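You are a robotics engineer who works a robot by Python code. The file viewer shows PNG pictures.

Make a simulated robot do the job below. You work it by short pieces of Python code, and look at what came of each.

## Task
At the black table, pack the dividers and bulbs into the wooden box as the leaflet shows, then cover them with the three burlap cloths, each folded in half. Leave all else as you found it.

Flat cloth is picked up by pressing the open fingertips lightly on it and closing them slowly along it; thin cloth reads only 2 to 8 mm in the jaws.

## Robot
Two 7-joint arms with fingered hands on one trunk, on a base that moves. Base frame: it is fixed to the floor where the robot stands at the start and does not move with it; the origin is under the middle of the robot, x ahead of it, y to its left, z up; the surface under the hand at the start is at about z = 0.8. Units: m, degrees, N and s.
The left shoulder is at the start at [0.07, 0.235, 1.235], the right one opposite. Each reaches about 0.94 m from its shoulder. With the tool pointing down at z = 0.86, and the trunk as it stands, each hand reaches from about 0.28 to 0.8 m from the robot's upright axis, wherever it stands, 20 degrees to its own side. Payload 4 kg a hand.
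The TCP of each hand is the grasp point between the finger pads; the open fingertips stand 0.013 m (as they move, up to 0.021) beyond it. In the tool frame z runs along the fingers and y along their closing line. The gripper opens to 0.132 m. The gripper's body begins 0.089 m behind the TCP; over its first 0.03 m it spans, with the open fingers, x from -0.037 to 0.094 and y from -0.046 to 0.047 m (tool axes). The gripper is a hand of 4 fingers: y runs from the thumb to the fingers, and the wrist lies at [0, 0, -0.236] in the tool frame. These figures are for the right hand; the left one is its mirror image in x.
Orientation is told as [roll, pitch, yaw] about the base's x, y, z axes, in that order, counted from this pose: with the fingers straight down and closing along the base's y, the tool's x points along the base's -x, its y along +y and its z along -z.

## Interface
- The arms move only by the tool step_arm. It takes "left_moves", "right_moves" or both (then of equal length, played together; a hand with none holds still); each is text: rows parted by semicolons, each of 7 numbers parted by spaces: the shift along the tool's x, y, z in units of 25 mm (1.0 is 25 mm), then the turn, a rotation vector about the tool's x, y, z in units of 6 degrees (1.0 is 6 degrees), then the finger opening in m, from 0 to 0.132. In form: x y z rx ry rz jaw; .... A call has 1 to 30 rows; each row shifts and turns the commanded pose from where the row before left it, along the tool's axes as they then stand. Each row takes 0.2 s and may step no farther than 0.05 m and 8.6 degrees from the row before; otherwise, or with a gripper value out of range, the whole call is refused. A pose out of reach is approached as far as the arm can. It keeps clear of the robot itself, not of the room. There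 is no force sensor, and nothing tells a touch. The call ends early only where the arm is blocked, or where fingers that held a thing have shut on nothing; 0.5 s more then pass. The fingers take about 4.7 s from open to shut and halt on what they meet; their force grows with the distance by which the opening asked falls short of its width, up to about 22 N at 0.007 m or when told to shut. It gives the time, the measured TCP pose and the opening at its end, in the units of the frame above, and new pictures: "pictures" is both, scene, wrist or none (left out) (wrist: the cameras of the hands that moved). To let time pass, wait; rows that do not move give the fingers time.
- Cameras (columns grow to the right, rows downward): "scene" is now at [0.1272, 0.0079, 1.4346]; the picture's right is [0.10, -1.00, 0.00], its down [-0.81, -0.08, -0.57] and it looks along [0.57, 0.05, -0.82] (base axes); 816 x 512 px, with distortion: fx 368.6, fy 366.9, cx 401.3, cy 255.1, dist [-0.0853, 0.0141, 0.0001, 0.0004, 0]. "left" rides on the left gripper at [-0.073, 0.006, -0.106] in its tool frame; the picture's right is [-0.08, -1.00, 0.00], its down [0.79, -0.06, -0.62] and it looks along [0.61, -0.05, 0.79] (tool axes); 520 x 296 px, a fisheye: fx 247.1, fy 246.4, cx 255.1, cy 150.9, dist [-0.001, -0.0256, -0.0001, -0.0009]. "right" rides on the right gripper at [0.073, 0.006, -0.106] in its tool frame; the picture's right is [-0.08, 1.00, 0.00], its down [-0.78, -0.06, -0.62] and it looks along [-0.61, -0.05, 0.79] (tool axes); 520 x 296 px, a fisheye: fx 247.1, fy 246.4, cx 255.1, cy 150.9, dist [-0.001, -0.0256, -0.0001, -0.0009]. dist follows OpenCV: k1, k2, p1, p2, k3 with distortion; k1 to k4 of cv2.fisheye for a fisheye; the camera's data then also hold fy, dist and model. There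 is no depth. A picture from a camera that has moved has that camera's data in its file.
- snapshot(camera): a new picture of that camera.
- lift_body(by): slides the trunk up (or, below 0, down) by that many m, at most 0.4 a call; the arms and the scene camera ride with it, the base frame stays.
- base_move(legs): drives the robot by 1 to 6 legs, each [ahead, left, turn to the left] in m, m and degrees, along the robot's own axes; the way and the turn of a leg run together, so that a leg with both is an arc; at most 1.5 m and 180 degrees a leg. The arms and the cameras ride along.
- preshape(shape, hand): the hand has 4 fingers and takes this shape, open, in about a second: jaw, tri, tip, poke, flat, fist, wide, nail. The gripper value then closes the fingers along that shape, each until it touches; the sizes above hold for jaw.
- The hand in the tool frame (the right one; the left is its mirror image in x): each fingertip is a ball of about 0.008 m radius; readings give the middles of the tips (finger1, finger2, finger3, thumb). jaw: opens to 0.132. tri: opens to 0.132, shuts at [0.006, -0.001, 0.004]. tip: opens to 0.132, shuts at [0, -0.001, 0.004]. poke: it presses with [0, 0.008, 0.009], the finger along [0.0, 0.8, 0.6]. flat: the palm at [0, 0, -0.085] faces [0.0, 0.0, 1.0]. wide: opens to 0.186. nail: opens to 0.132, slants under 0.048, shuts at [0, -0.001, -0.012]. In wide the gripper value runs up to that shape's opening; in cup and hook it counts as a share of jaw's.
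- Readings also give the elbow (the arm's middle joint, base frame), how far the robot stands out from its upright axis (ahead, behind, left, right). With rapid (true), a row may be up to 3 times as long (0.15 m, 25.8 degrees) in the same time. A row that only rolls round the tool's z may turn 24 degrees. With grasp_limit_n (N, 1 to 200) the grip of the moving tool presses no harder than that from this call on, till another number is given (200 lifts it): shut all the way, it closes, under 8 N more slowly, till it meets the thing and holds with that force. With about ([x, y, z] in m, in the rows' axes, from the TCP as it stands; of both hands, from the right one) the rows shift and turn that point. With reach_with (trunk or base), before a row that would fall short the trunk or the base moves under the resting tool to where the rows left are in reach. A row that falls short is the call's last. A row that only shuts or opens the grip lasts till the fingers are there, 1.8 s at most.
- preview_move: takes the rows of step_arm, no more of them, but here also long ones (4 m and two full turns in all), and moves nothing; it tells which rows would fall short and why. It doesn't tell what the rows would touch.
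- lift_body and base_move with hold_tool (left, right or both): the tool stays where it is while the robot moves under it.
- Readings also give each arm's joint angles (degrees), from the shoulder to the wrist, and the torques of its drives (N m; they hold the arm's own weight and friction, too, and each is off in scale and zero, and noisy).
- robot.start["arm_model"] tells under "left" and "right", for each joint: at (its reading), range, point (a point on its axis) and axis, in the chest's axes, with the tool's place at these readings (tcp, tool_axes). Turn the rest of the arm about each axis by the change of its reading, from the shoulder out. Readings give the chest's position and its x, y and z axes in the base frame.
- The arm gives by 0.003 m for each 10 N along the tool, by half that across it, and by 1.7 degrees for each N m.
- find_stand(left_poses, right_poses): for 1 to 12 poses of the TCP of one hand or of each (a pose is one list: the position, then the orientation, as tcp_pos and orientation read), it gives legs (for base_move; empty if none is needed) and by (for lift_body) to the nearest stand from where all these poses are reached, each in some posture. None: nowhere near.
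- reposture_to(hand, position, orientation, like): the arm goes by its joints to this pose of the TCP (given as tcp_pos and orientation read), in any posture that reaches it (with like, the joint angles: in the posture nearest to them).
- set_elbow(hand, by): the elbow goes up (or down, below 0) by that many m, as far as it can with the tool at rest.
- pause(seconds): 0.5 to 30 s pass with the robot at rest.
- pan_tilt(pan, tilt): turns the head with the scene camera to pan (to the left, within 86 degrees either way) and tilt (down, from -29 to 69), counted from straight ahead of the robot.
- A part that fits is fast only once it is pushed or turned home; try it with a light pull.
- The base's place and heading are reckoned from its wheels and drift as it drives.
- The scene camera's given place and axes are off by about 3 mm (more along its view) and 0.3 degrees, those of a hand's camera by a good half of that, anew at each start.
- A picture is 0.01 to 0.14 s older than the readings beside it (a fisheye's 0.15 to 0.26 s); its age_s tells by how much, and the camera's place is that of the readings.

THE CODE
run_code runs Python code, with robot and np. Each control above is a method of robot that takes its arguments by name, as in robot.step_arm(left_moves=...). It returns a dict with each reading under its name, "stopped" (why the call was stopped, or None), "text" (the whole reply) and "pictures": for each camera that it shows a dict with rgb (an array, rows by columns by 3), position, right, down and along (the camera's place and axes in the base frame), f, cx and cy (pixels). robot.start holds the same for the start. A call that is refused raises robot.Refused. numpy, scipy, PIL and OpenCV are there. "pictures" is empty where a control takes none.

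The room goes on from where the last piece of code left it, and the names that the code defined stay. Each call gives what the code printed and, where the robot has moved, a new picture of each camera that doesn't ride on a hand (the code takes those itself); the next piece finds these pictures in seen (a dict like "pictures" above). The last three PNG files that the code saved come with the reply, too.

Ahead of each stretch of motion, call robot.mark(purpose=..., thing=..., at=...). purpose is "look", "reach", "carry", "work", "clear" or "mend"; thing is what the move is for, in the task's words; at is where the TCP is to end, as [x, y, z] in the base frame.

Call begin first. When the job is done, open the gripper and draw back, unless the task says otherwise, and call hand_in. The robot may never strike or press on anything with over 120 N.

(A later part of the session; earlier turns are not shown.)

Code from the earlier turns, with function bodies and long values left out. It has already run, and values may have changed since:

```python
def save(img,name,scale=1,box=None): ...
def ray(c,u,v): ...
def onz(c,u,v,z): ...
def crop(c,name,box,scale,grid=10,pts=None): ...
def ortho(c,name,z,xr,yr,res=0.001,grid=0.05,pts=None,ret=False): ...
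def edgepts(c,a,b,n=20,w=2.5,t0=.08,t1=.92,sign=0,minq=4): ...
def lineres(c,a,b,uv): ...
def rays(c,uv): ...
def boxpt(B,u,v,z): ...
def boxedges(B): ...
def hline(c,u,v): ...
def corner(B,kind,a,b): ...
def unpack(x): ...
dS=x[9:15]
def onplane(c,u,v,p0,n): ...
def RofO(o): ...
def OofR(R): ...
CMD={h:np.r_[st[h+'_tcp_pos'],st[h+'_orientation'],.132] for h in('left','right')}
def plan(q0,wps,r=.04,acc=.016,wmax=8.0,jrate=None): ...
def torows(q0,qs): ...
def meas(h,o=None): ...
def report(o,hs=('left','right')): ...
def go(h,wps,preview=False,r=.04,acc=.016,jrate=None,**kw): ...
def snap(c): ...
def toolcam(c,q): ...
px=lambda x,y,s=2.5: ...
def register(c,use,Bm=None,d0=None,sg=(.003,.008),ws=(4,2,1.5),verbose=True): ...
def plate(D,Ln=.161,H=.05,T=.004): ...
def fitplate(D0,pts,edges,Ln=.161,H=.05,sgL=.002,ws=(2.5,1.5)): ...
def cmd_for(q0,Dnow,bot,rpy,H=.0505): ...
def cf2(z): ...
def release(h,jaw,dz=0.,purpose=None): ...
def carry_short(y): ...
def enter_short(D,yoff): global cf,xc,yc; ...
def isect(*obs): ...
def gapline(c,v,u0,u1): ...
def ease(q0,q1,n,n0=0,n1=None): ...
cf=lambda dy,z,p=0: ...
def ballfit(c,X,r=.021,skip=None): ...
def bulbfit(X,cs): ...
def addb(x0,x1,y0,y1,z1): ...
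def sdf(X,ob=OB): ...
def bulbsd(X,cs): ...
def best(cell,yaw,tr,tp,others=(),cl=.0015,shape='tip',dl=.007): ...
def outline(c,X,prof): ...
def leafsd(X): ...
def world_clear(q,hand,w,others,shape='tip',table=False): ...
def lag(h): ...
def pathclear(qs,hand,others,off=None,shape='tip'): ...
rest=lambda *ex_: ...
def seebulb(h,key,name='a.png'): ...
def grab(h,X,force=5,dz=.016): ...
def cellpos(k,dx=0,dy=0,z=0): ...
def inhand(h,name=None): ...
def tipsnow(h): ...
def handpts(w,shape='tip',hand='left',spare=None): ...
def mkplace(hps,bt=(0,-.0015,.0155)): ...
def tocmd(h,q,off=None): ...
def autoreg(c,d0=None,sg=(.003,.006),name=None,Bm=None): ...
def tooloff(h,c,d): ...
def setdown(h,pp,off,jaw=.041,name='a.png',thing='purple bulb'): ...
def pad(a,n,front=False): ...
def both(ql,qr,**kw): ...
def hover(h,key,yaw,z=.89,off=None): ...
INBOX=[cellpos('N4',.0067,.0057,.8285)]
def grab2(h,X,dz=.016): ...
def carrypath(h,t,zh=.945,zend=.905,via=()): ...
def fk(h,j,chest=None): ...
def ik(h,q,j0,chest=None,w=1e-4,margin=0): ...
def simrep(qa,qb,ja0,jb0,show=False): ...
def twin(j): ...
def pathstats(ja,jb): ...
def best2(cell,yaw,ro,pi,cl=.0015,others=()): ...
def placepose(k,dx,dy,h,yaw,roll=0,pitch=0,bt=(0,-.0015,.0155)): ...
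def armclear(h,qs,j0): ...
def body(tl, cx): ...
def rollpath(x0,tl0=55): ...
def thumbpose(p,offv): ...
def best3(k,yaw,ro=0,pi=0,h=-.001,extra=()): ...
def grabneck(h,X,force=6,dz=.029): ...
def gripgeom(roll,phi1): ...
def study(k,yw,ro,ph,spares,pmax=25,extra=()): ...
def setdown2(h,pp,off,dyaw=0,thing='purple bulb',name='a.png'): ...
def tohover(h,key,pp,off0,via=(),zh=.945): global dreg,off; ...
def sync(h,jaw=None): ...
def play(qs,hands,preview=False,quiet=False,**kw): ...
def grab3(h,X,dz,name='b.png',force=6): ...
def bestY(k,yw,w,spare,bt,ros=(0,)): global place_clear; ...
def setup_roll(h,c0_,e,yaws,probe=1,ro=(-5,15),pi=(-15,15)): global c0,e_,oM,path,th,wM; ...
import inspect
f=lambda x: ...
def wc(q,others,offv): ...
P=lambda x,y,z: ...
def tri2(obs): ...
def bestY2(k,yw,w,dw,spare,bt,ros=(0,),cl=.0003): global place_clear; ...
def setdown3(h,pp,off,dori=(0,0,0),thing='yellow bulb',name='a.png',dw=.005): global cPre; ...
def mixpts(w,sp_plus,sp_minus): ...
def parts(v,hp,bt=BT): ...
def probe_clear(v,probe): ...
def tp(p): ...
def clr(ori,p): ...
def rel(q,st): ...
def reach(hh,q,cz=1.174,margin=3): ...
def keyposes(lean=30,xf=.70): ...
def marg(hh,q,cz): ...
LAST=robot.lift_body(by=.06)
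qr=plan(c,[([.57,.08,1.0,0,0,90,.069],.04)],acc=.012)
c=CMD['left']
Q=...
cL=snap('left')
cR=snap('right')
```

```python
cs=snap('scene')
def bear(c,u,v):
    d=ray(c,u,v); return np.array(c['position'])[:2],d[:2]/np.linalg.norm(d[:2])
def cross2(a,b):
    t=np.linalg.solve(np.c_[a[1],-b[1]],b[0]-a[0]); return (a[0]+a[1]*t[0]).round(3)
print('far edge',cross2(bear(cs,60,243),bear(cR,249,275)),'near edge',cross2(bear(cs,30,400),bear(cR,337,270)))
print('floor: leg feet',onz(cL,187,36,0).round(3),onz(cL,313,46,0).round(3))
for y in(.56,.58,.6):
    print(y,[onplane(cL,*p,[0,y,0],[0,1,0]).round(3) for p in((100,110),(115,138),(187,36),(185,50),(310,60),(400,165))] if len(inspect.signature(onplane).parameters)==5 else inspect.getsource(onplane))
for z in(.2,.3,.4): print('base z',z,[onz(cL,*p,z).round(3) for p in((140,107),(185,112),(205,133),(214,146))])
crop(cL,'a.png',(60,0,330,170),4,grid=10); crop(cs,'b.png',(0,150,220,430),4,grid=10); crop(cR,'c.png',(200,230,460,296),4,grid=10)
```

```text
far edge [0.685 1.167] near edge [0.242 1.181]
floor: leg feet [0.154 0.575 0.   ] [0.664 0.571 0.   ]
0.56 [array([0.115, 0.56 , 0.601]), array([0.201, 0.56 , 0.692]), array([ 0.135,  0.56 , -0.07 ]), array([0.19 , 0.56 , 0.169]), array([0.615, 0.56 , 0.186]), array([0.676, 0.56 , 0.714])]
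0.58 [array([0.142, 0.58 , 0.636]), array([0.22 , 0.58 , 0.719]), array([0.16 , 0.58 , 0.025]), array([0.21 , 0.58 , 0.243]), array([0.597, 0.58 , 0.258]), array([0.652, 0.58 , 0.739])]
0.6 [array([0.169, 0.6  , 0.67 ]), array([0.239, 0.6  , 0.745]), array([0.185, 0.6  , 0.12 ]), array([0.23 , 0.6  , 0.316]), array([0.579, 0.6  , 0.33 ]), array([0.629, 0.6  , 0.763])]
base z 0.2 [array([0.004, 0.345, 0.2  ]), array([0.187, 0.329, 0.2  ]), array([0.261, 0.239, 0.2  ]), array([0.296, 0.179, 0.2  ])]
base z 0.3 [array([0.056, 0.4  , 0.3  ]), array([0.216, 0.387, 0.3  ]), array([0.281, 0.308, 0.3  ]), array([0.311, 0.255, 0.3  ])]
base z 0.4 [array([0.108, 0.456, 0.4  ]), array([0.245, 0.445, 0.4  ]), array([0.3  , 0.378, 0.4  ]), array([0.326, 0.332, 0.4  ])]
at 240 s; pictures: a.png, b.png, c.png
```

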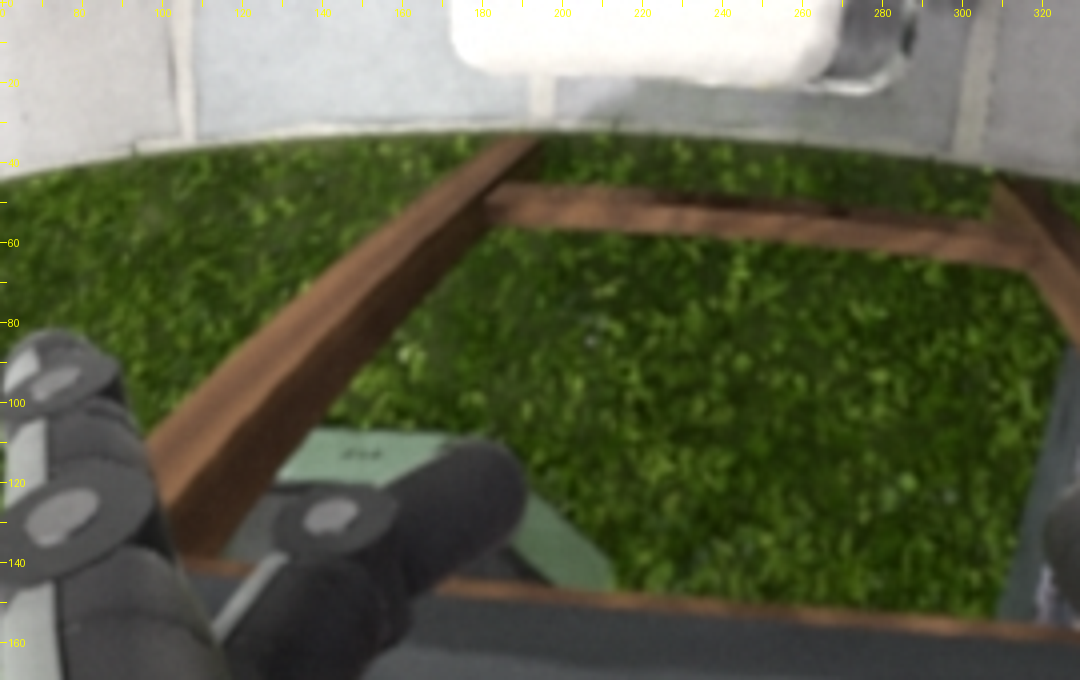

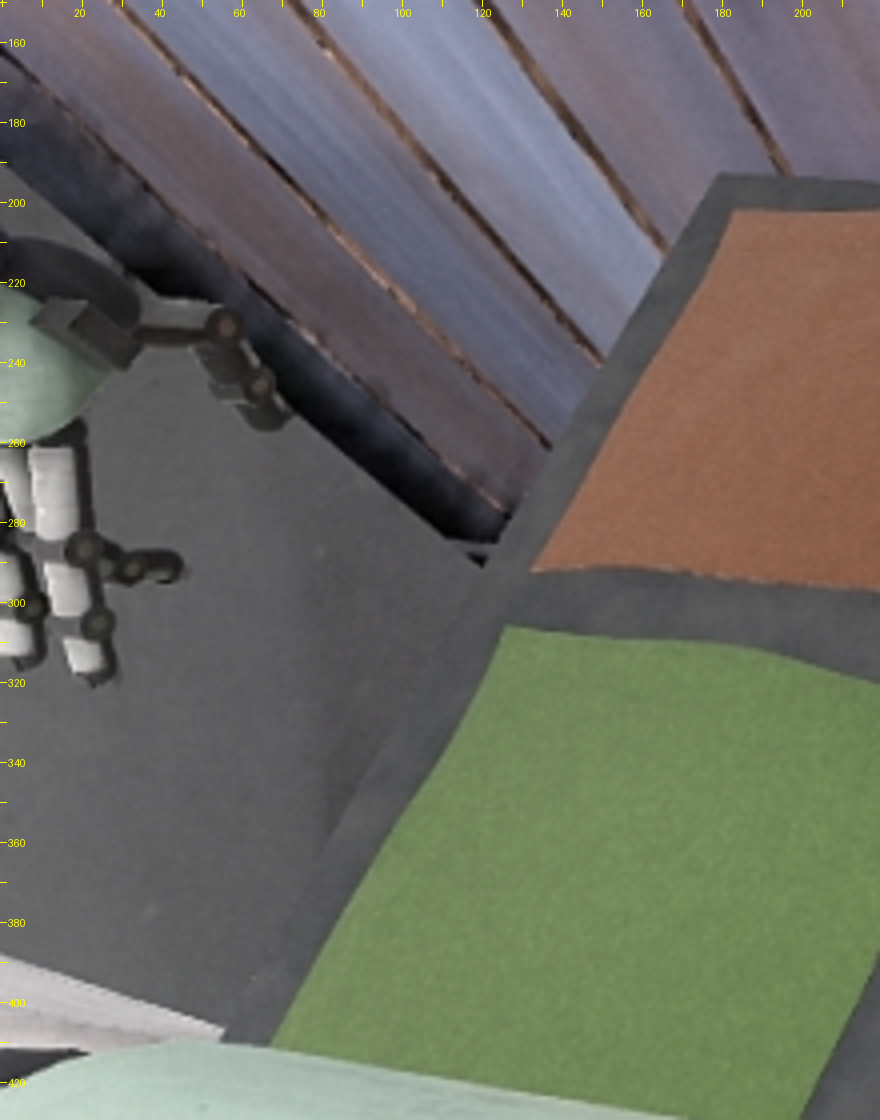

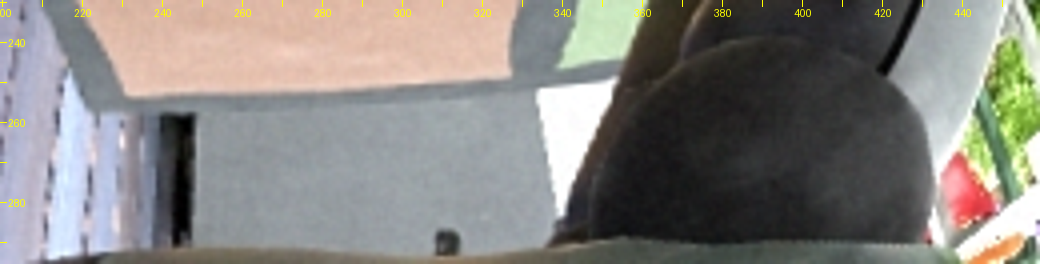

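```python
def emu(S,seq):
    Q=np.array([np.r_[rel(np.r_[a,.05],np.array(S)),rel(np.r_[b,.05],np.array(S))] for a,b in seq])
    a={hh+'_moves':'; '.join(torows(CMD[hh],Q[:,7*i:7*i+7])) for i,hh in enumerate(('left','right'))}
    t=robot.preview_move(**a)['text']; return t.split('\nleft fingertips')[0][:700]
K=keyposes()
tanR=([.2675,.26,.815,0,0,90],[.40,.12,.95,0,0,90])
for S in([-.025,.21,7],[-.025,.21,9],[-.035,.22,8]):
    print(S)
    print(' brown',emu(S,[K['brownup'],K['brown'],K['brownup'],K['far'],K['farlow'],K['lay']]))
    print(' green',emu(S,[K['lay'],K['greenup'],K['green'],K['greenup'],K['far']]))
    print(' tan',emu(S,[K['lay'],K['tanup'],K['tan2'],K['tanup'],K['far']]))
```

```text
[-0.025, 0.21, 7]
 brown every row is in reach
 green every row is in reach
 tan every row is in reach
[-0.025, 0.21, 9]
 brown every row is in reach
 green every row is in reach
 tan right hand would fall short: row 3, 4 (row 3: joint 4, 5 at its end (1 is at the shoulder); short by 0.163 m and 0.0 degrees; another posture of the arm reaches the last pose; with reach_with the robot looks for a place from which the rows are in reach)
[-0.035, 0.22, 8]
 brown every row is in reach
 green every row is in reach
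 tan every row is in reach
at 240 s; pictures: scene
```

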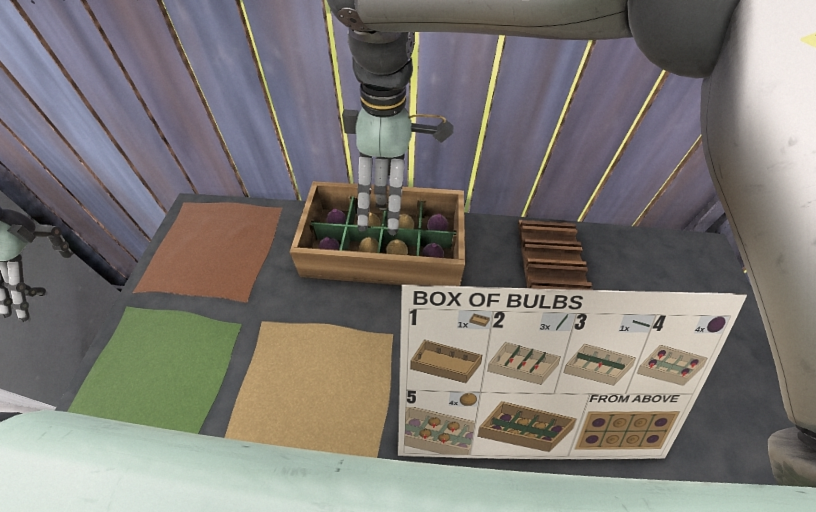

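```python
cs0=cs; lagR=lag('right').copy(); lagL=lag('left').copy()
robot.mark(purpose='reach',thing='brown burlap cloth',at=[.555,.38,.815])
o=robot.base_move(legs=[[-.016,.2165,7.5]],hold_tool='left'); LAST=o
print(o['stopped']); print(o['text'][-1700:])
```

```text
None
time_s: 244.9
left_tcp_pos: [0.4169, 0.71, 0.8799]
left_orientation: [0.2, -0.1, 90.4]
left_opening: 0.0698
left_shape: tip
left_fingertips: [[-0.0225, 0.0987, -0.0081], [-0.0001, 0.0423, 0.0059], [0.0232, 0.102, -0.0122], [0.0002, -0.0452, 0.0034]]
left_joint angles: [108.4, 61.6, -123.1, 95.3, -72.6, 6.8, -65.1]
left_joint torques: [15.72, -1.57, 7.2, -1.2, -0.03, 0.17, -0.21]
left_elbow: [0.1491, 0.771, 1.277]
right_tcp_pos: [0.5197, 0.3659, 1.0]
right_orientation: [-0.3, -0.2, 97.6]
right_opening: 0.0679
right_shape: tip
right_fingertips: [[0.0233, 0.1026, -0.0116], [-0.0007, 0.0417, 0.0048], [-0.0232, 0.0984, -0.008], [0.0, -0.0436, 0.003]]
right_joint angles: [114.4, -8.1, -115.3, 68.7, -71.3, 32.3, -12.9]
right_joint torques: [21.38, 2.58, 7.51, -4.63, 0.1, 0.08, -0.11]
right_elbow: [0.372, 0.108, 1.362]
trunk travel left (down, up): [-0.713, 0.227]
robot x, y, heading: [-0.031, 0.2055, 7.8]
stands out: [0.64, 0.29, 0.61, 0.3]
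chest position: [-0.0262, 0.2155, 1.2332]
chest axes: [[0.9907, 0.136, -0.0041], [-0.1361, 0.9907, -0.0018], [0.0038, 0.0024, 1.0]]
head pan, tilt: [5.5, 54.7]
at 245 s; pictures: scene
```

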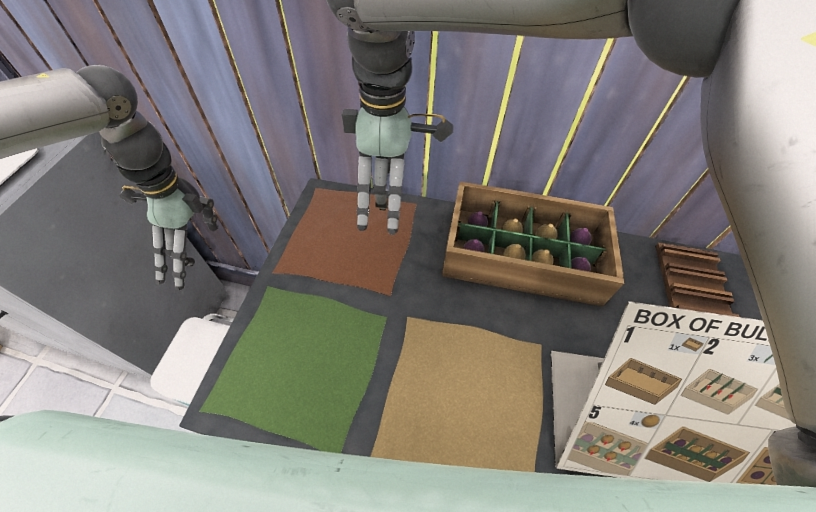

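```python
for k in CMD:
    m=meas(k); CMD[k]=np.r_[m[:6],CMD[k][6]]
cs=snap('scene'); print(np.round(dS,4))
ca0,d0_=autoreg(cs0,dS,sg=(.002,.004))
caS,dS2=autoreg(cs,dS,sg=(.006,.008),name='a.png')
ortho(caS,'b.png',.803,(.08,.74),(-.1,.66),res=.0008); ortho(ca0,'c.png',.803,(.08,.74),(-.1,.66),res=.0008)
```

```text
[-0.0007 -0.0002 -0.0002  0.0009  0.0003 -0.0012]
reg [-0.0012  0.0004 -0.0004  0.0016  0.0004 -0.0029] [('iF', 42, 0.1), ('iL', 69, 0.0), ('iN', 69, -0.0), ('iR', 69, 0.1), ('oF', 42, -0.0), ('oL', 69, 0.0), ('oN', 69, 0.0), ('oR', 69, -0.1)]
reg [ 0.0008  0.0037 -0.0007  0.0003  0.0001 -0.005 ] [('iF', 69, 0.0), ('iL', 69, 0.1), ('iN', 69, 0.0), ('iR', 69, 0.0), ('oF', 69, -0.0), ('oL', 69, -0.1), ('oN', 69, -0.0), ('oR', 69, -0.1)]
at 245 s; pictures: a.png, b.png, c.png
```

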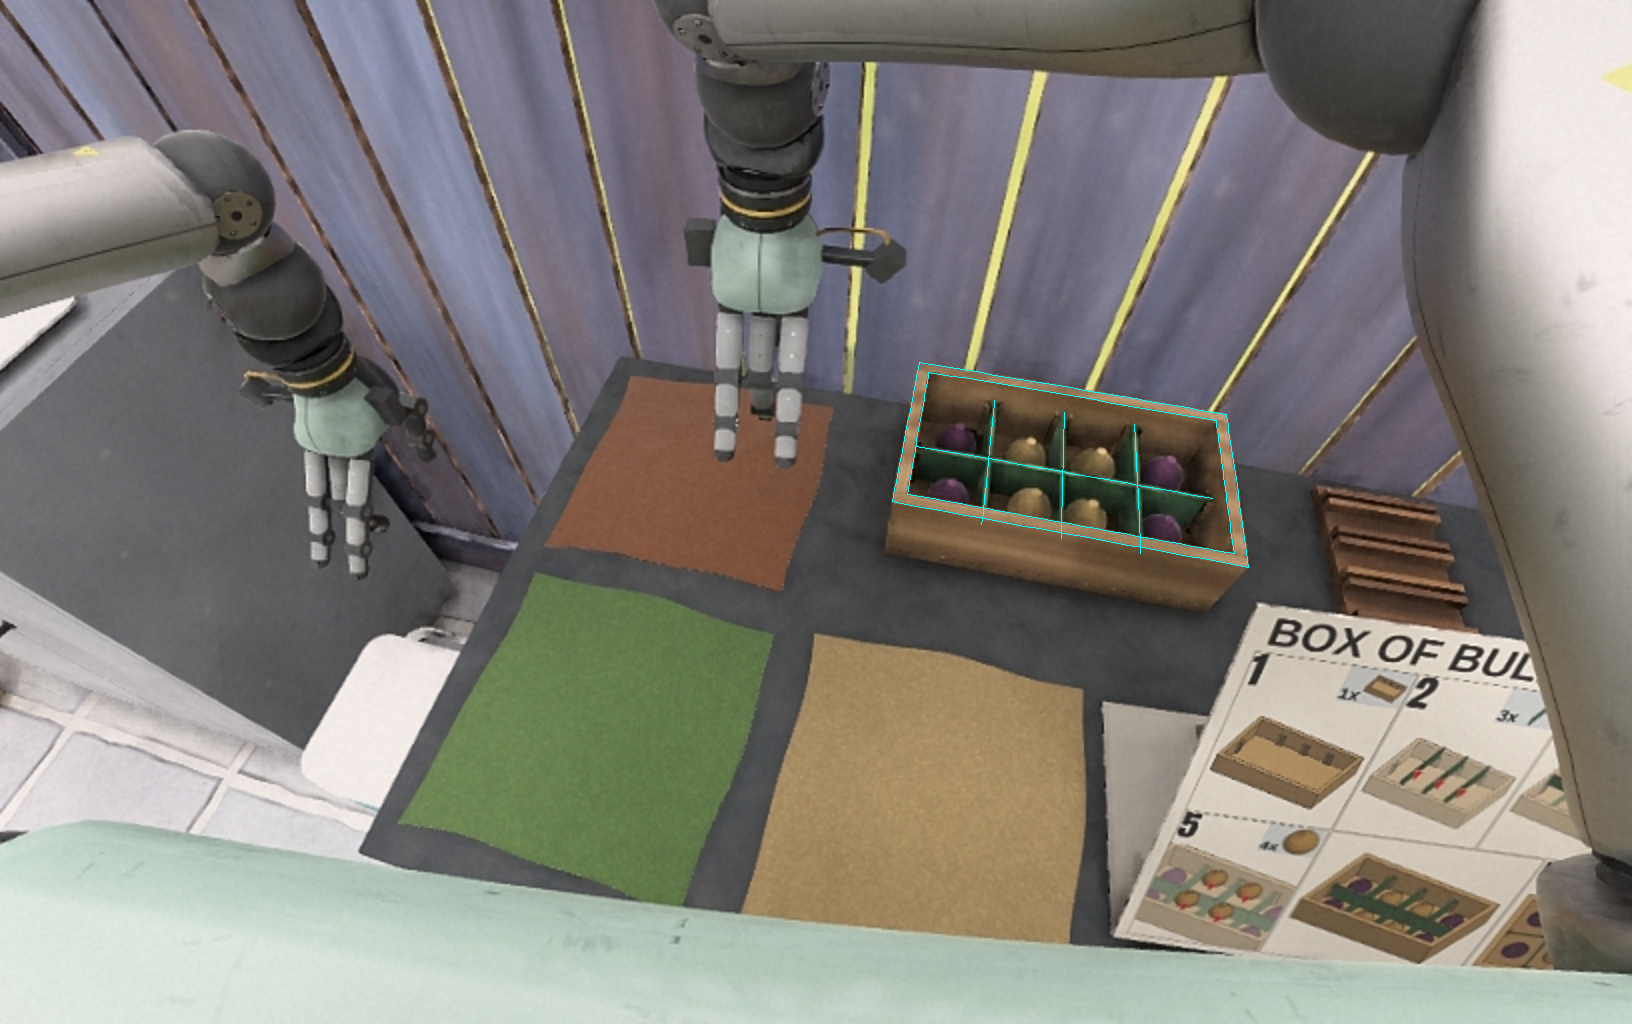

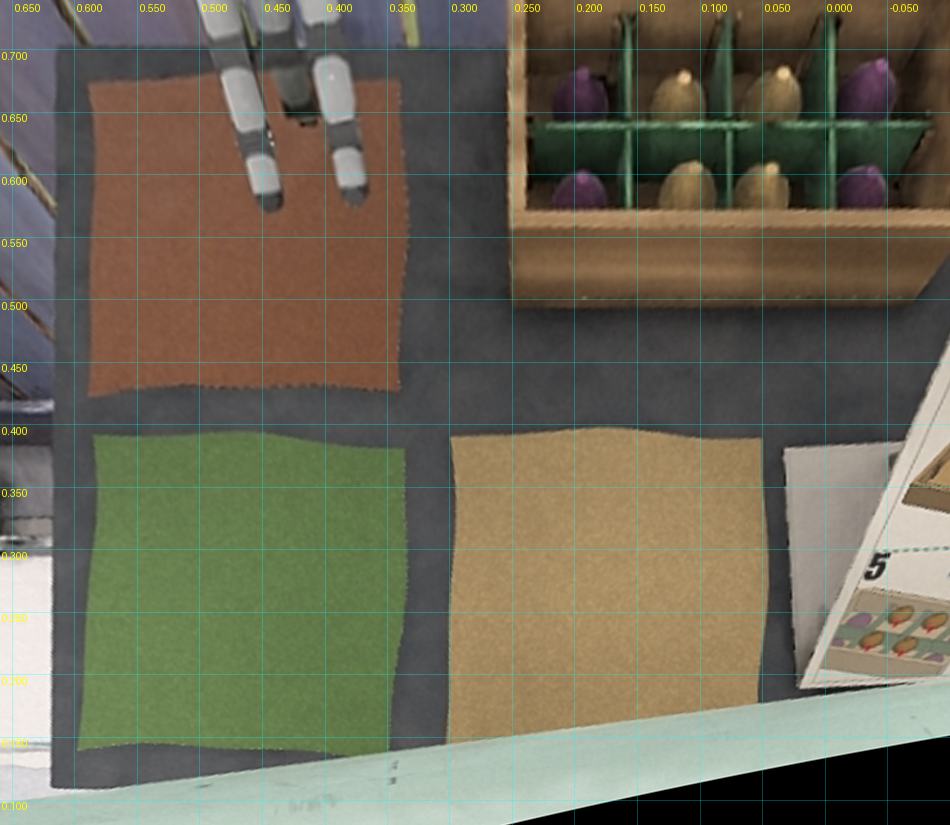

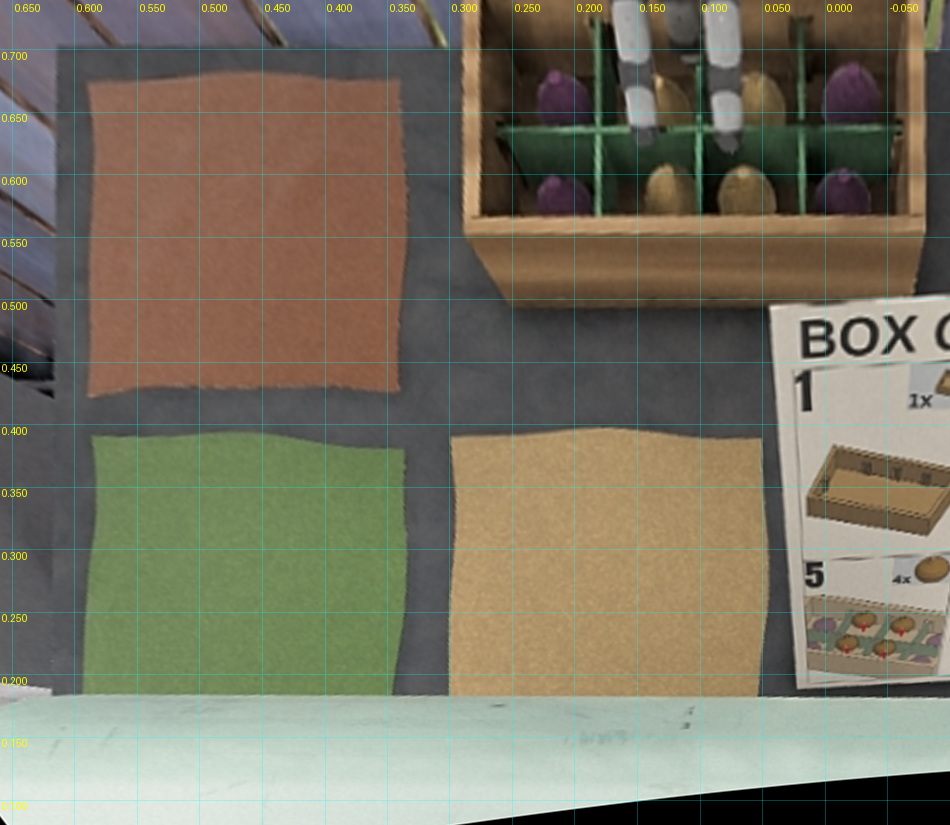

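```python
robot.mark(purpose='reach',thing='brown burlap cloth',at=[.553,.463,.815])
LAST=robot.preshape(shape='jaw',hand='right'); LAST=robot.preshape(shape='jaw',hand='left')
for k in CMD: CMD[k]=meas(k); print(k,CMD[k].round(4),LAST[k+'_fingertips'])
OFF={'left':np.array([.001,.006,-.002]),'right':np.array([.002,.002,.002])}
tl=np.r_[np.array([.5525,.5475,.85])-OFF['left'],0,0,90,.05]; tr=np.r_[np.array([.5535,.3775,.85])-OFF['right'],0,0,90,.05]
ql=plan(CMD['left'],[(np.r_[tl[:2]+[-.01,.01],.885,0,0,90,.065],.04,.04),(tl,.02)],acc=.012,jrate=.0056)
qr=plan(CMD['right'],[(tr,.03)],acc=.012,jrate=.0056)
n=max(len(ql),len(qr)); Q=np.c_[pad(ql,n),pad(qr,n)]; pv=play(Q,['left','right'],preview=True)
if pv['text'].startswith('every row'):
    o=play(Q,['left','right'],grasp_limit_n=200); cL=snap('left'); cR=snap('right'); save(np.vstack([cL['rgb'],cR['rgb']]),'a.png',2)
    ortho(cL,'b.png',.803-OFF['left'][2],(.40,.70),(.30,.62),res=.0006); ortho(cR,'c.png',.803-OFF['right'][2],(.40,.70),(.30,.62),res=.0006)
```

```text
left [ 0.4166  0.7104  0.8799  0.2    -0.1    90.4     0.1313] [[-0.023, 0.0748, 0.0049], [0.0002, 0.0735, 0.0048], [0.0225, 0.0744, 0.0055], [0.0003, -0.0736, 0.004]]
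right [ 0.5193  0.3663  1.0001 -0.3    -0.2    97.7     0.1313] [[0.0226, 0.0742, 0.0045], [0.0003, 0.0736, 0.005], [-0.0224, 0.0741, 0.0049], [0.0007, -0.0748, 0.0029]]
16 rows; every row is in reach
left fingertips at the last pose, as now bent (base frame): [[0.477, 0.565, 0.847], [0.478, 0.542, 0.847], [0.477, 0.519, 0.847], [0.626, 0.542, 0.848]]
right fingertips at the last pose, as now bent (base frame): [[0.477, 0.353, 0.843], [0.478, 0.376, 0.843], [0.477, 0.399, 0.843], [0.626, 0.376, 0.845]]
16 rows
t 250.4 stopped None chest [-0.0255, 0.215, 1.2337]
left meas [0.552, 0.5415, 0.8519, 0.0, 0.0, 90.0, 0.0513] 
   cmd [0.5515, 0.5415, 0.852, 0.0, 0.0, 90.0, 0.05] 
   elbow [0.2981, 0.6451, 1.2601] joints [97.3, 29.7, -117.0, 74.4, -68.9, 12.1, -52.3] tq [22.58, 1.11, 7.03, -1.6, 0.04, 0.02, -0.04]
right meas [0.5513, 0.3756, 0.8478, 0.2, 0.2, 90.0, 0.0505] 
   cmd [0.5515, 0.3755, 0.848, 0.0, 0.0, 90.0, 0.05] 
   elbow [0.378, 0.1519, 1.2512] joints [96.2, -15.9, -125.0, 50.0, -64.1, 27.4, -11.7] tq [22.73, 0.67, 6.72, -4.21, 0.12, -0.02, -0.23]
at 250 s; pictures: scene, a.png, b.png, c.png
```

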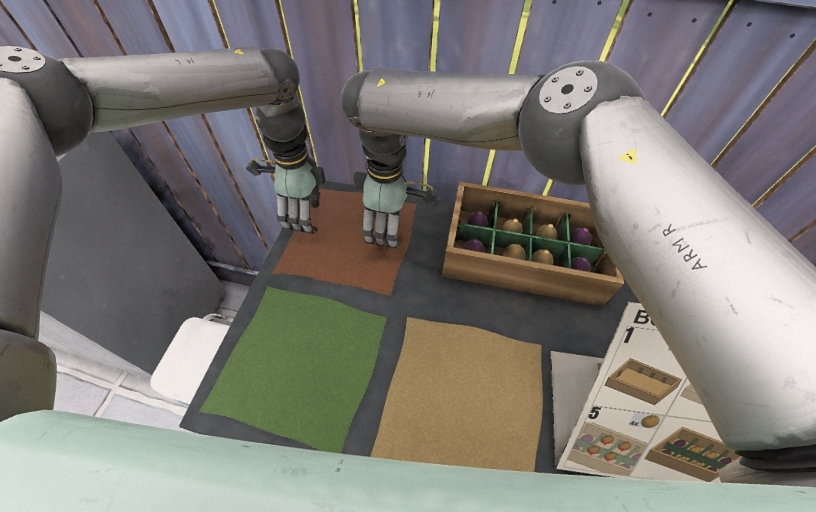

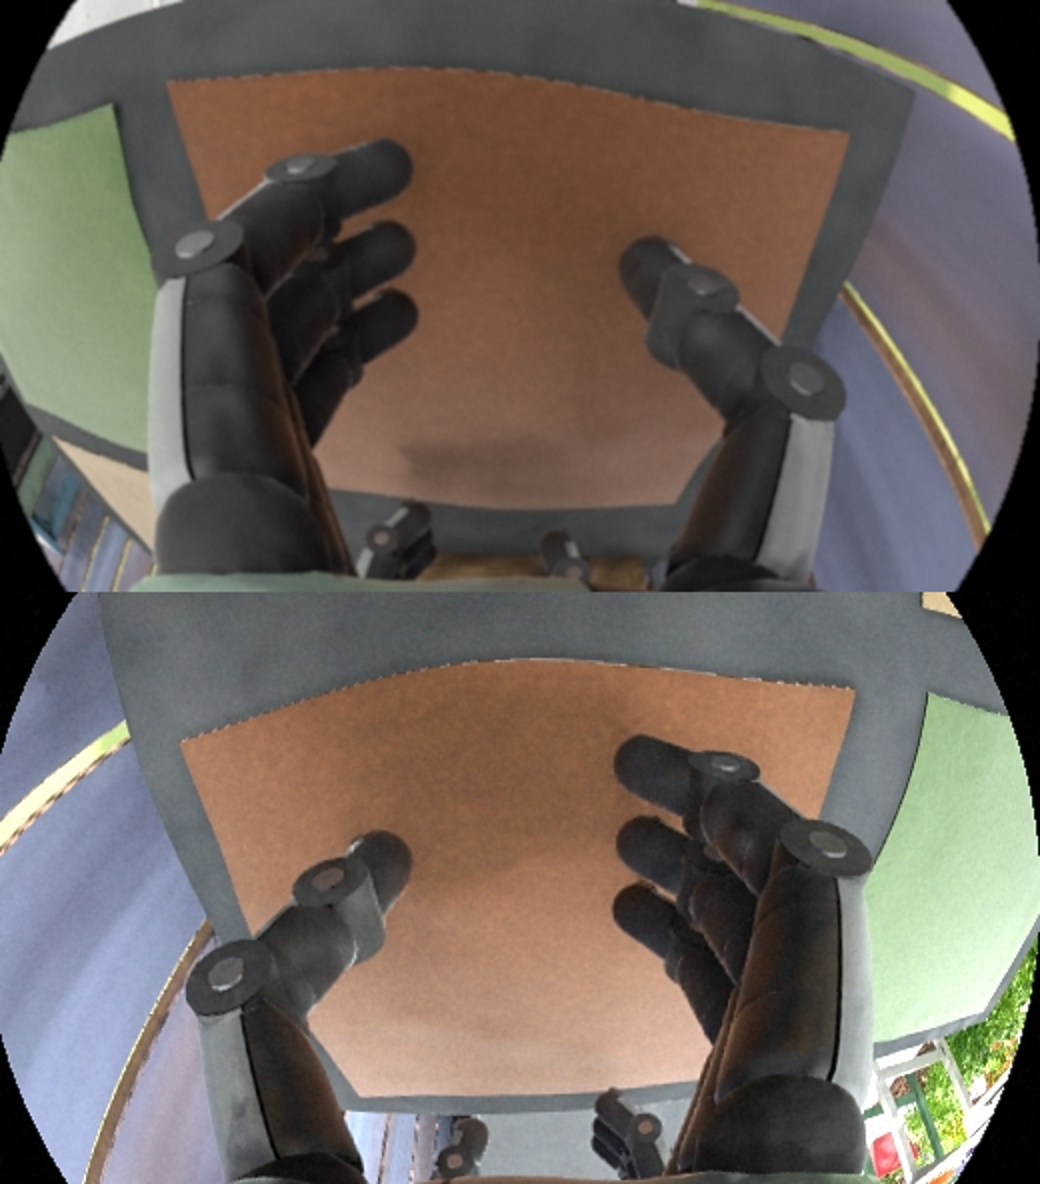

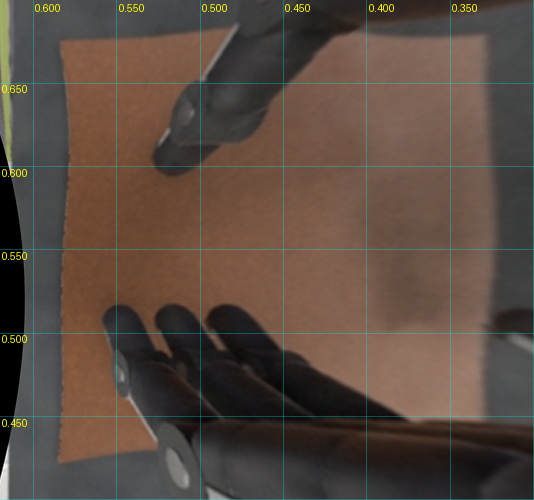

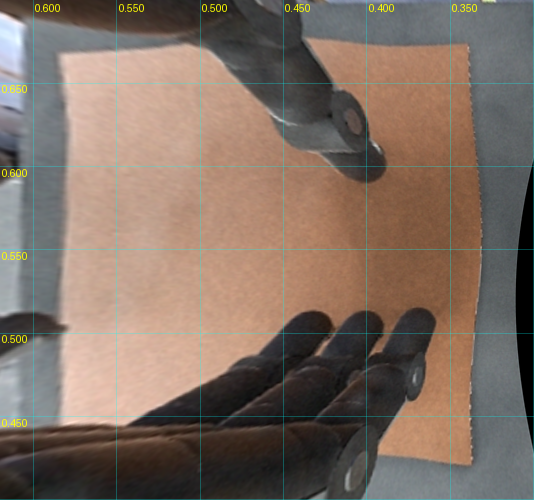

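```python
lg={k:lag(k).copy() for k in CMD}; tq0={k:np.array(LAST[k+'_joint torques']) for k in CMD}
tl=CMD['left'].copy(); tr=CMD['right'].copy(); tl[0]=.5503; tr[0]=.5488; tl[2]=.8165; tr[2]=.8145
Q=plan(np.r_[CMD['left'],CMD['right']],[(np.r_[tl,tr],.01)],acc=.005)
o=play(Q,['left','right'])
for k in CMD: print(k,(lag(k)-lg[k]).round(4),(np.array(LAST[k+'_joint torques'])-tq0[k]).round(1),o[k+'_fingertips'])
```

```text
6 rows
t 252.3 stopped None chest [-0.0258, 0.215, 1.2308]
left meas [0.5507, 0.5412, 0.8171, 0.0, 0.1, 90.0, 0.0499] 
   cmd [0.5503, 0.5415, 0.8165, 0.0, 0.0, 90.0, 0.05] 
   elbow [0.3019, 0.6401, 1.2421] joints [94.7, 28.8, -119.2, 72.9, -65.1, 11.5, -52.1] tq [20.99, 1.94, 6.18, -2.04, -0.34, 0.13, -0.15]
right meas [0.5486, 0.3749, 0.8149, 0.1, 0.2, 90.0, 0.0503] 
   cmd [0.5488, 0.3755, 0.8145, 0.0, 0.0, 90.0, 0.05] 
   elbow [0.3769, 0.155, 1.2249] joints [92.0, -16.4, -124.7, 47.1, -63.9, 24.5, -13.4] tq [22.38, -1.21, 5.59, -3.91, 0.08, 0.12, -0.17]
left [-0.0001 -0.0003  0.0007] [-1.6  0.8 -0.9 -0.4 -0.4  0.1 -0.1] [[-0.0228, 0.0331, 0.0054], [-0.0003, 0.0324, 0.0053], [0.0231, 0.0328, 0.0043], [-0.0004, -0.0342, 0.0038]]
right [ 0.     -0.0007  0.0006] [-0.4 -1.9 -1.1  0.3 -0.   0.1  0.1] [[0.0222, 0.0326, 0.005], [0.0003, 0.0326, 0.0049], [-0.0233, 0.0326, 0.0055], [0.0001, -0.0339, 0.0031]]
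at 252 s; pictures: scene
```

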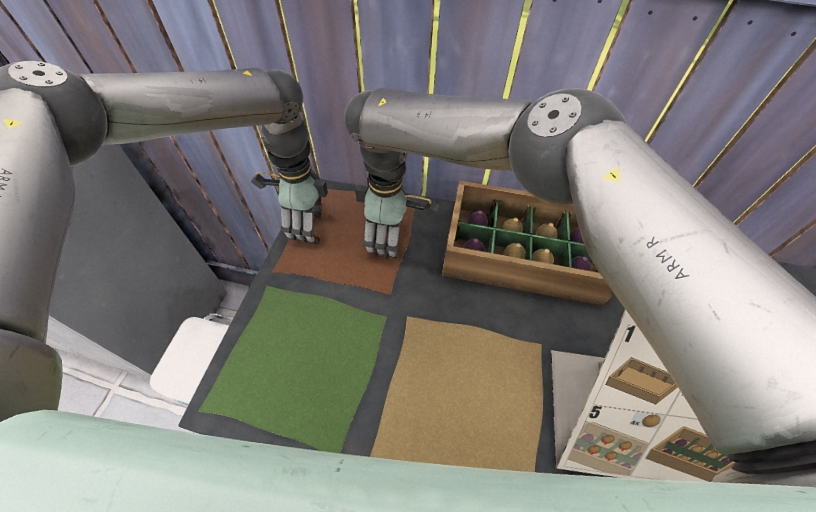

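```python
robot.mark(purpose='work',thing='brown burlap cloth',at=[.553,.463,.815])
tl[2]-=.0016; tr[2]-=.0016
o=play([np.r_[tl,tr]],['left','right'])
for k in CMD: print(k,(lag(k)-lg[k]).round(4),(np.array(LAST[k+'_joint torques'])-tq0[k]).round(1),o[k+'_fingertips'])
```

```text
1 rows
t 253.0 stopped None chest [-0.0263, 0.2147, 1.2308]
left meas [0.5508, 0.5411, 0.817, 0.1, -0.1, 90.0, 0.0496] 
   cmd [0.5503, 0.5415, 0.8149, 0.0, 0.0, 90.0, 0.05] 
   elbow [0.3029, 0.6389, 1.242] joints [94.7, 28.4, -119.3, 72.5, -65.2, 11.6, -52.2] tq [19.89, 1.05, 5.31, -1.67, 0.06, 0.29, -0.2]
right meas [0.5483, 0.3752, 0.8128, 0.1, 0.2, 90.0, 0.0503] 
   cmd [0.5488, 0.3755, 0.8129, 0.0, 0.0, 90.0, 0.05] 
   elbow [0.3761, 0.1569, 1.2231] joints [91.7, -16.8, -125.0, 46.5, -63.8, 24.7, -13.6] tq [22.35, -1.27, 5.32, -3.98, 0.23, 0.09, -0.25]
left [-0.     -0.0004  0.0022] [-2.7 -0.1 -1.7 -0.1  0.   0.3 -0.2] [[-0.0234, 0.0316, 0.0046], [-0.0003, 0.0324, 0.0053], [0.0231, 0.0328, 0.0043], [-0.0004, -0.0342, 0.0038]]
right [-0.0003 -0.0004  0.0001] [-0.4 -1.9 -1.4  0.2  0.1  0.1 -0. ] [[0.0222, 0.0326, 0.005], [0.0003, 0.0326, 0.0049], [-0.0233, 0.0326, 0.0055], [0.0001, -0.0339, 0.0031]]
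at 253 s; pictures: scene
```

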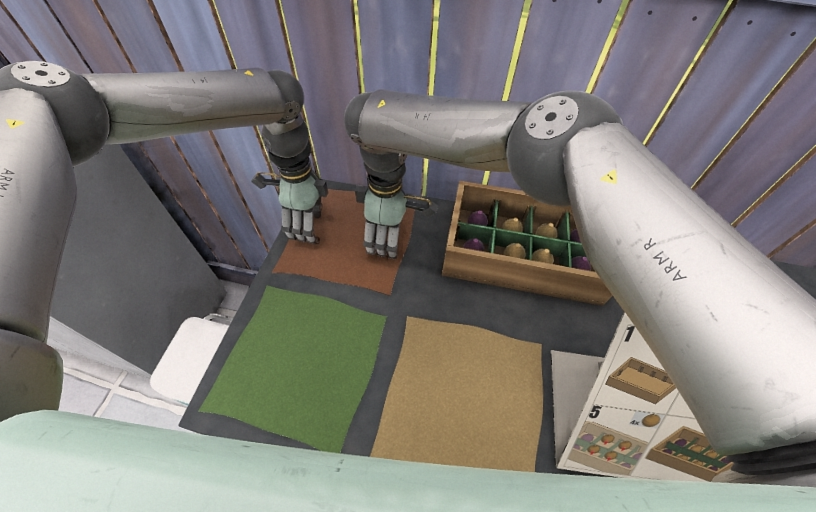

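```python
tr[2]-=.0025
o=play([tr],['right'])
for k in CMD: print(k,(lag(k)-lg[k]).round(4),(np.array(LAST[k+'_joint torques'])-tq0[k]).round(1),o[k+'_fingertips'])
```

```text
1 rows
t 253.7 stopped None chest [-0.0265, 0.2145, 1.231]
right meas [0.5483, 0.3751, 0.8124, 0.3, 0.2, 90.0, 0.0503] 
   cmd [0.5488, 0.3755, 0.8104, 0.0, 0.0, 90.0, 0.05] 
   elbow [0.375, 0.1579, 1.2221] joints [91.5, -17.0, -125.2, 45.9, -63.9, 25.1, -13.8] tq [20.58, -1.13, 5.01, -4.05, 0.44, -0.16, -0.2]
left [-0.     -0.0004  0.0021] [-3.7 -0.3 -1.5 -0.4 -0.1  0.2 -0.1] [[-0.0237, 0.033, 0.0046], [-0.0003, 0.0324, 0.0053], [0.0231, 0.0328, 0.0043], [-0.0002, -0.035, 0.0031]]
right [-0.0003 -0.0005  0.0022] [-2.2 -1.8 -1.7  0.2  0.3 -0.1  0. ] [[0.0222, 0.0326, 0.005], [0.0003, 0.0326, 0.0049], [-0.0233, 0.0326, 0.0055], [0.0001, -0.0339, 0.0031]]
at 254 s; pictures: scene
```

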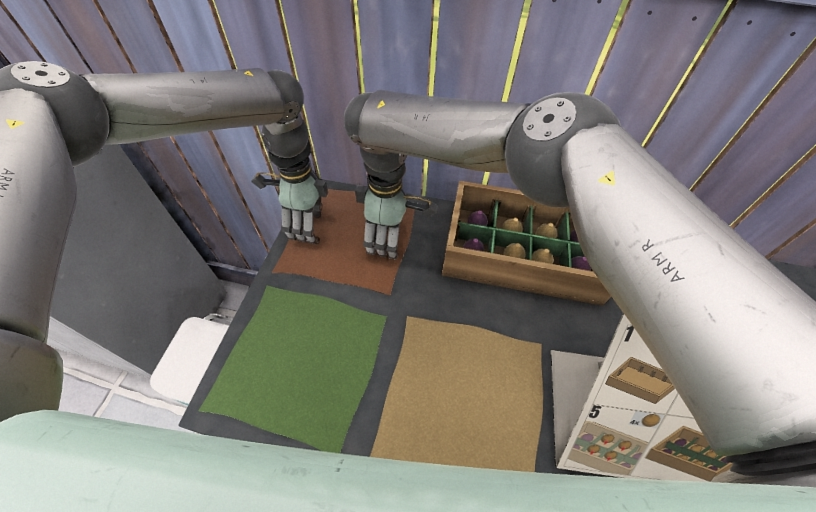

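```python
def closeboth(hs=('left','right'),ws=None):
    w0=CMD[hs[0]][6]; ws=ws or list(np.arange(w0-.004,.008,-.004))+[0.,0.]
    Q=np.array([np.concatenate([np.r_[CMD[k][:6],w] for k in hs]) for w in ws]); return play(Q,list(hs))
def look2(name='a.png'):
    global cL,cR,cs
    cL=snap('left'); cR=snap('right'); cs=snap('scene'); save(np.vstack([cL['rgb'],cR['rgb']]),name,2)
o=closeboth()
for k in CMD: print(k,(lag(k)-lg[k]).round(4),o[k+'_fingertips'])
look2(); crop(cs,'b.png',(250,150,450,310),5,grid=0)
```

```text
STOPPED stopped in row 1 (left hand): the held thing left the tool; the commanded pose is now the measured one
time_s: 255.2
left_tcp_pos: [0.551, 0.5411, 0.8169]
left_orientation: [0.3, -0.1, 90.0]
left_opening: 0.0466
left_shape: jaw
left_fingertips: [[-0.0229, 0.0319, 0.0058], [-0.0003, 0.0318, 0.0049], [0.0234, 0.0323, 0.0048], [-0.0004, -0.0314, 0.0035]]
left_joint angles: [94.7, 28.3, -119.3, 72.3, -65.4, 11.8, -52.3]
left_joint torques: [21.96, 1.62, 6.62, -2.03, 0.09, 0.06, -0.12]
left_elbow: [0.3041, 0.6377, 1.2418]
right_tcp_pos: [0.548, 0.3756, 0.8125]
right_orientation: [0.7, 0.3, 90.1]
right_opening: 0.0464
right_shape: jaw
right_fingertips: [[0.023, 0.03, 0.0052], [-0.0004, 0.0313, 0.0048], [-0.0232, 0.0298, 0.0052], [0.0001, -0.0325, 0.0033]]
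right_joint angles: [91.5, -17.3, -125.4, 45.5, -64.1, 25.7, -14.1]
right_joint torques: [23.32, -0.21, 5.68, -3.56, 0.29, -0.12, -0.19]
right_elbow: [0.3749, 0.159, 1.2211]
left joints allow a turn about the tool's z of: [130.0, -230.0]
right joints allow a turn about the tool's z of: [210.0, -180.0]
trunk travel left (down, up): [-0.71, 0.23]
robot x, y, heading: [-0.031, 0.2054, 7.8]
stands out: [0.69, 0.29, 0.46, 0.31]
chest position: [-0.0257, 0.215, 1.2308]
chest axes: [[0.9907, 0.1361, -0.0044], [-0.1361, 0.9907, -0.0014], [0.0041, 0.002, 1.0]]
head pan, tilt: [5.5, 54.7]
stopped in row 1 (left hand): the held thing left the tool; the commanded pose is now the measured one
12 rows
t 255.2 stopped stopped in row 1 (left hand): the held thing left the tool; the commanded pose is now the measured one chest [-0.0257, 0.215, 1.2308]
left meas [0.551, 0.5411, 0.8169, 0.3, -0.1, 90.0, 0.0466] 
   cmd [0.5503, 0.5415, 0.8149, 0.0, 0.0, 90.0, 0.0] 
   elbow [0.3041, 0.6377, 1.2418] joints [94.7, 28.3, -119.3, 72.3, -65.4, 11.8, -52.3] tq [21.96, 1.62, 6.62, -2.03, 0.09, 0.06, -0.12]
right meas [0.548, 0.3756, 0.8125, 0.7, 0.3, 90.1, 0.0464] 
   cmd [0.5488, 0.3755, 0.8104, 0.0, 0.0, 90.0, 0.0] 
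   elbow [0.3749, 0.159, 1.2211] joints [91.5, -17.3, -125.4, 45.5, -64.1, 25.7, -14.1] tq [23.32, -0.21, 5.68, -3.56, 0.29, -0.12, -0.19]
left [-0.0005  0.      0.0001] [[-0.0229, 0.0319, 0.0058], [-0.0003, 0.0318, 0.0049], [0.0234, 0.0323, 0.0048], [-0.0004, -0.0314, 0.0035]]
right [ 0.0002 -0.0001  0.0002] [[0.023, 0.03, 0.0052], [-0.0004, 0.0313, 0.0048], [-0.0232, 0.0298, 0.0052], [0.0001, -0.0325, 0.0033]]
at 255 s; pictures: scene, a.png, b.png
```

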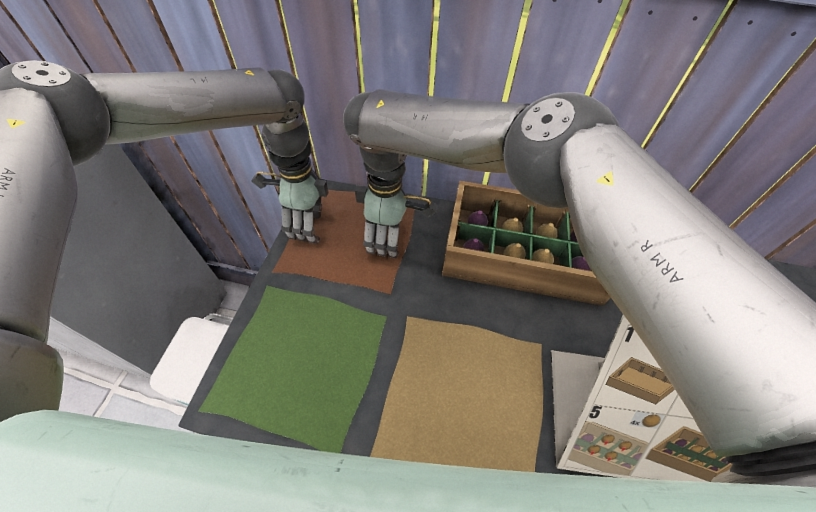

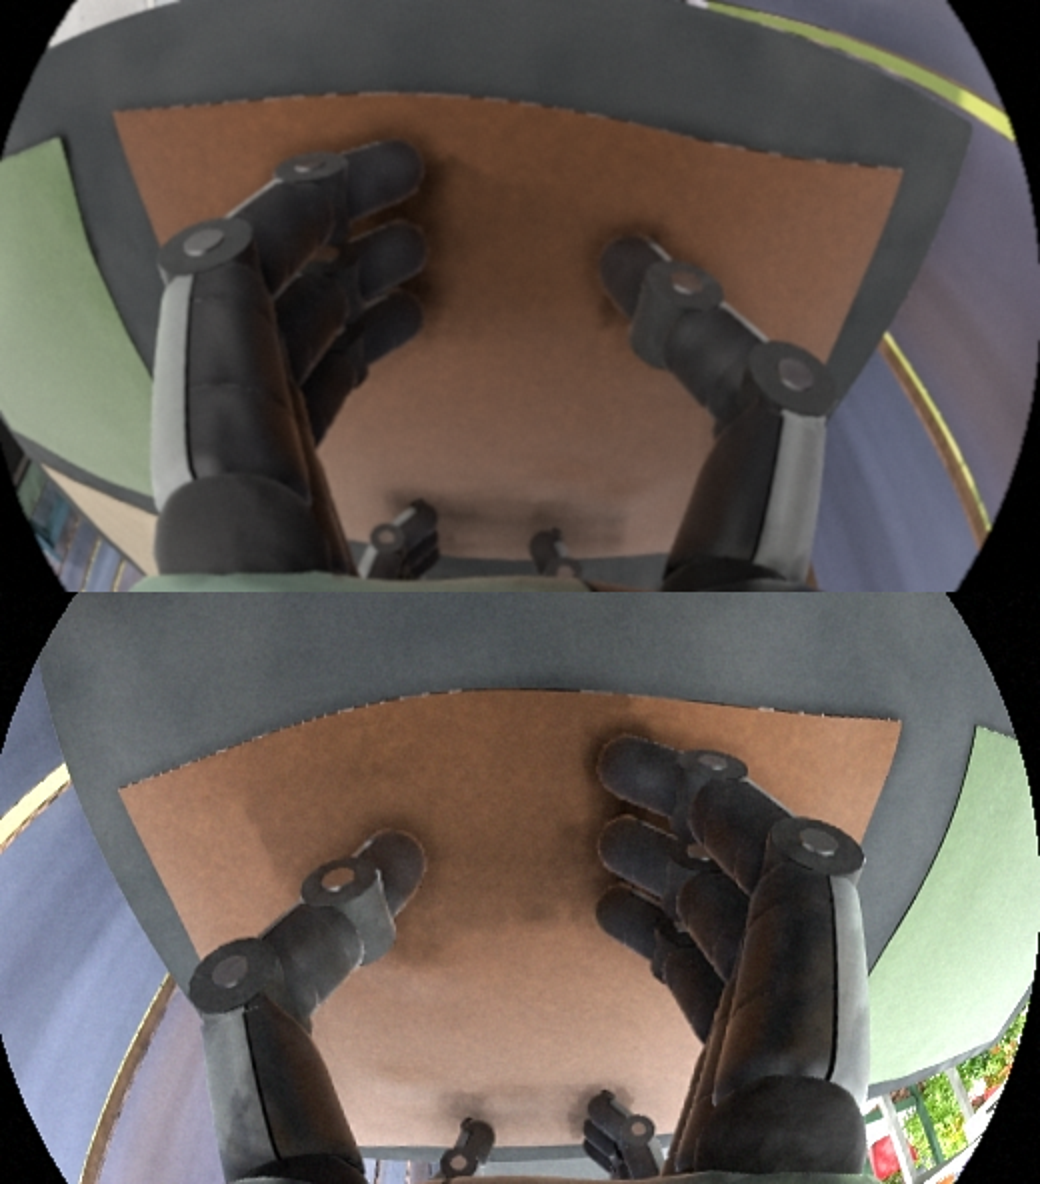

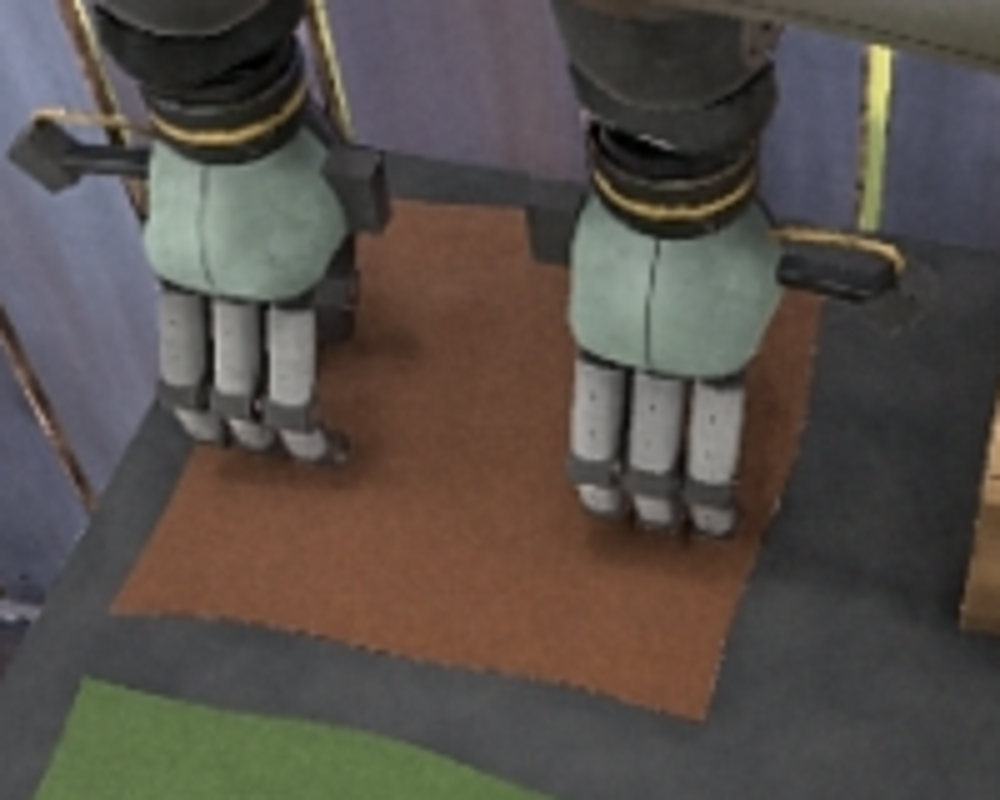

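```python
tl=CMD['left'].copy(); tr=CMD['right'].copy()
tl[2]=.8146; tr[2]=.8102; tl[3:6]=[0,0,90]; tr[3:6]=[.2,.1,90]; tl[6]=tr[6]=.046
t2=np.r_[tl,tr]; t3=t2.copy(); t3[[6,13]]=0
o=play([t2,t2,t3,t3],['left','right'])
for k in CMD: print(k,(lag(k)).round(4),o[k+'_fingertips'])
look2(); crop(cs,'b.png',(250,150,450,310),5,grid=0)
```

```text
4 rows
t 259.5 stopped None chest [-0.0266, 0.2145, 1.2309]
left meas [0.5527, 0.5408, 0.8184, -0.4, -0.1, 90.0, 0.0019] 
   cmd [0.551, 0.5411, 0.8146, 0.0, 0.0, 90.0, 0.0] 
   elbow [0.3031, 0.639, 1.2421] joints [94.7, 28.5, -119.1, 72.6, -65.0, 11.3, -52.2] tq [17.12, 1.7, 3.83, -0.21, -0.46, 0.6, -0.16]
right meas [0.5478, 0.3755, 0.8125, 0.0, -0.2, 90.0, 0.0] 
   cmd [0.548, 0.3756, 0.8102, 0.2, 0.1, 90.0, 0.0] 
   elbow [0.378, 0.1539, 1.223] joints [91.6, -16.2, -124.4, 47.3, -63.5, 23.9, -13.3] tq [20.57, -0.3, 4.98, -3.28, 0.22, -0.38, -0.17]
left [ 0.0017 -0.0003  0.0038] [[-0.0229, 0.0143, 0.0038], [-0.0002, 0.0132, 0.0076], [0.0222, 0.0087, 0.0014], [-0.0002, 0.0015, -0.0003]]
right [-0.0002 -0.0001  0.0023] [[0.0231, 0.0197, 0.0041], [-0.0002, 0.0121, 0.0052], [-0.0229, 0.0005, 0.0051], [0.0005, -0.0024, 0.0025]]
at 260 s; pictures: scene, a.png, b.png
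```

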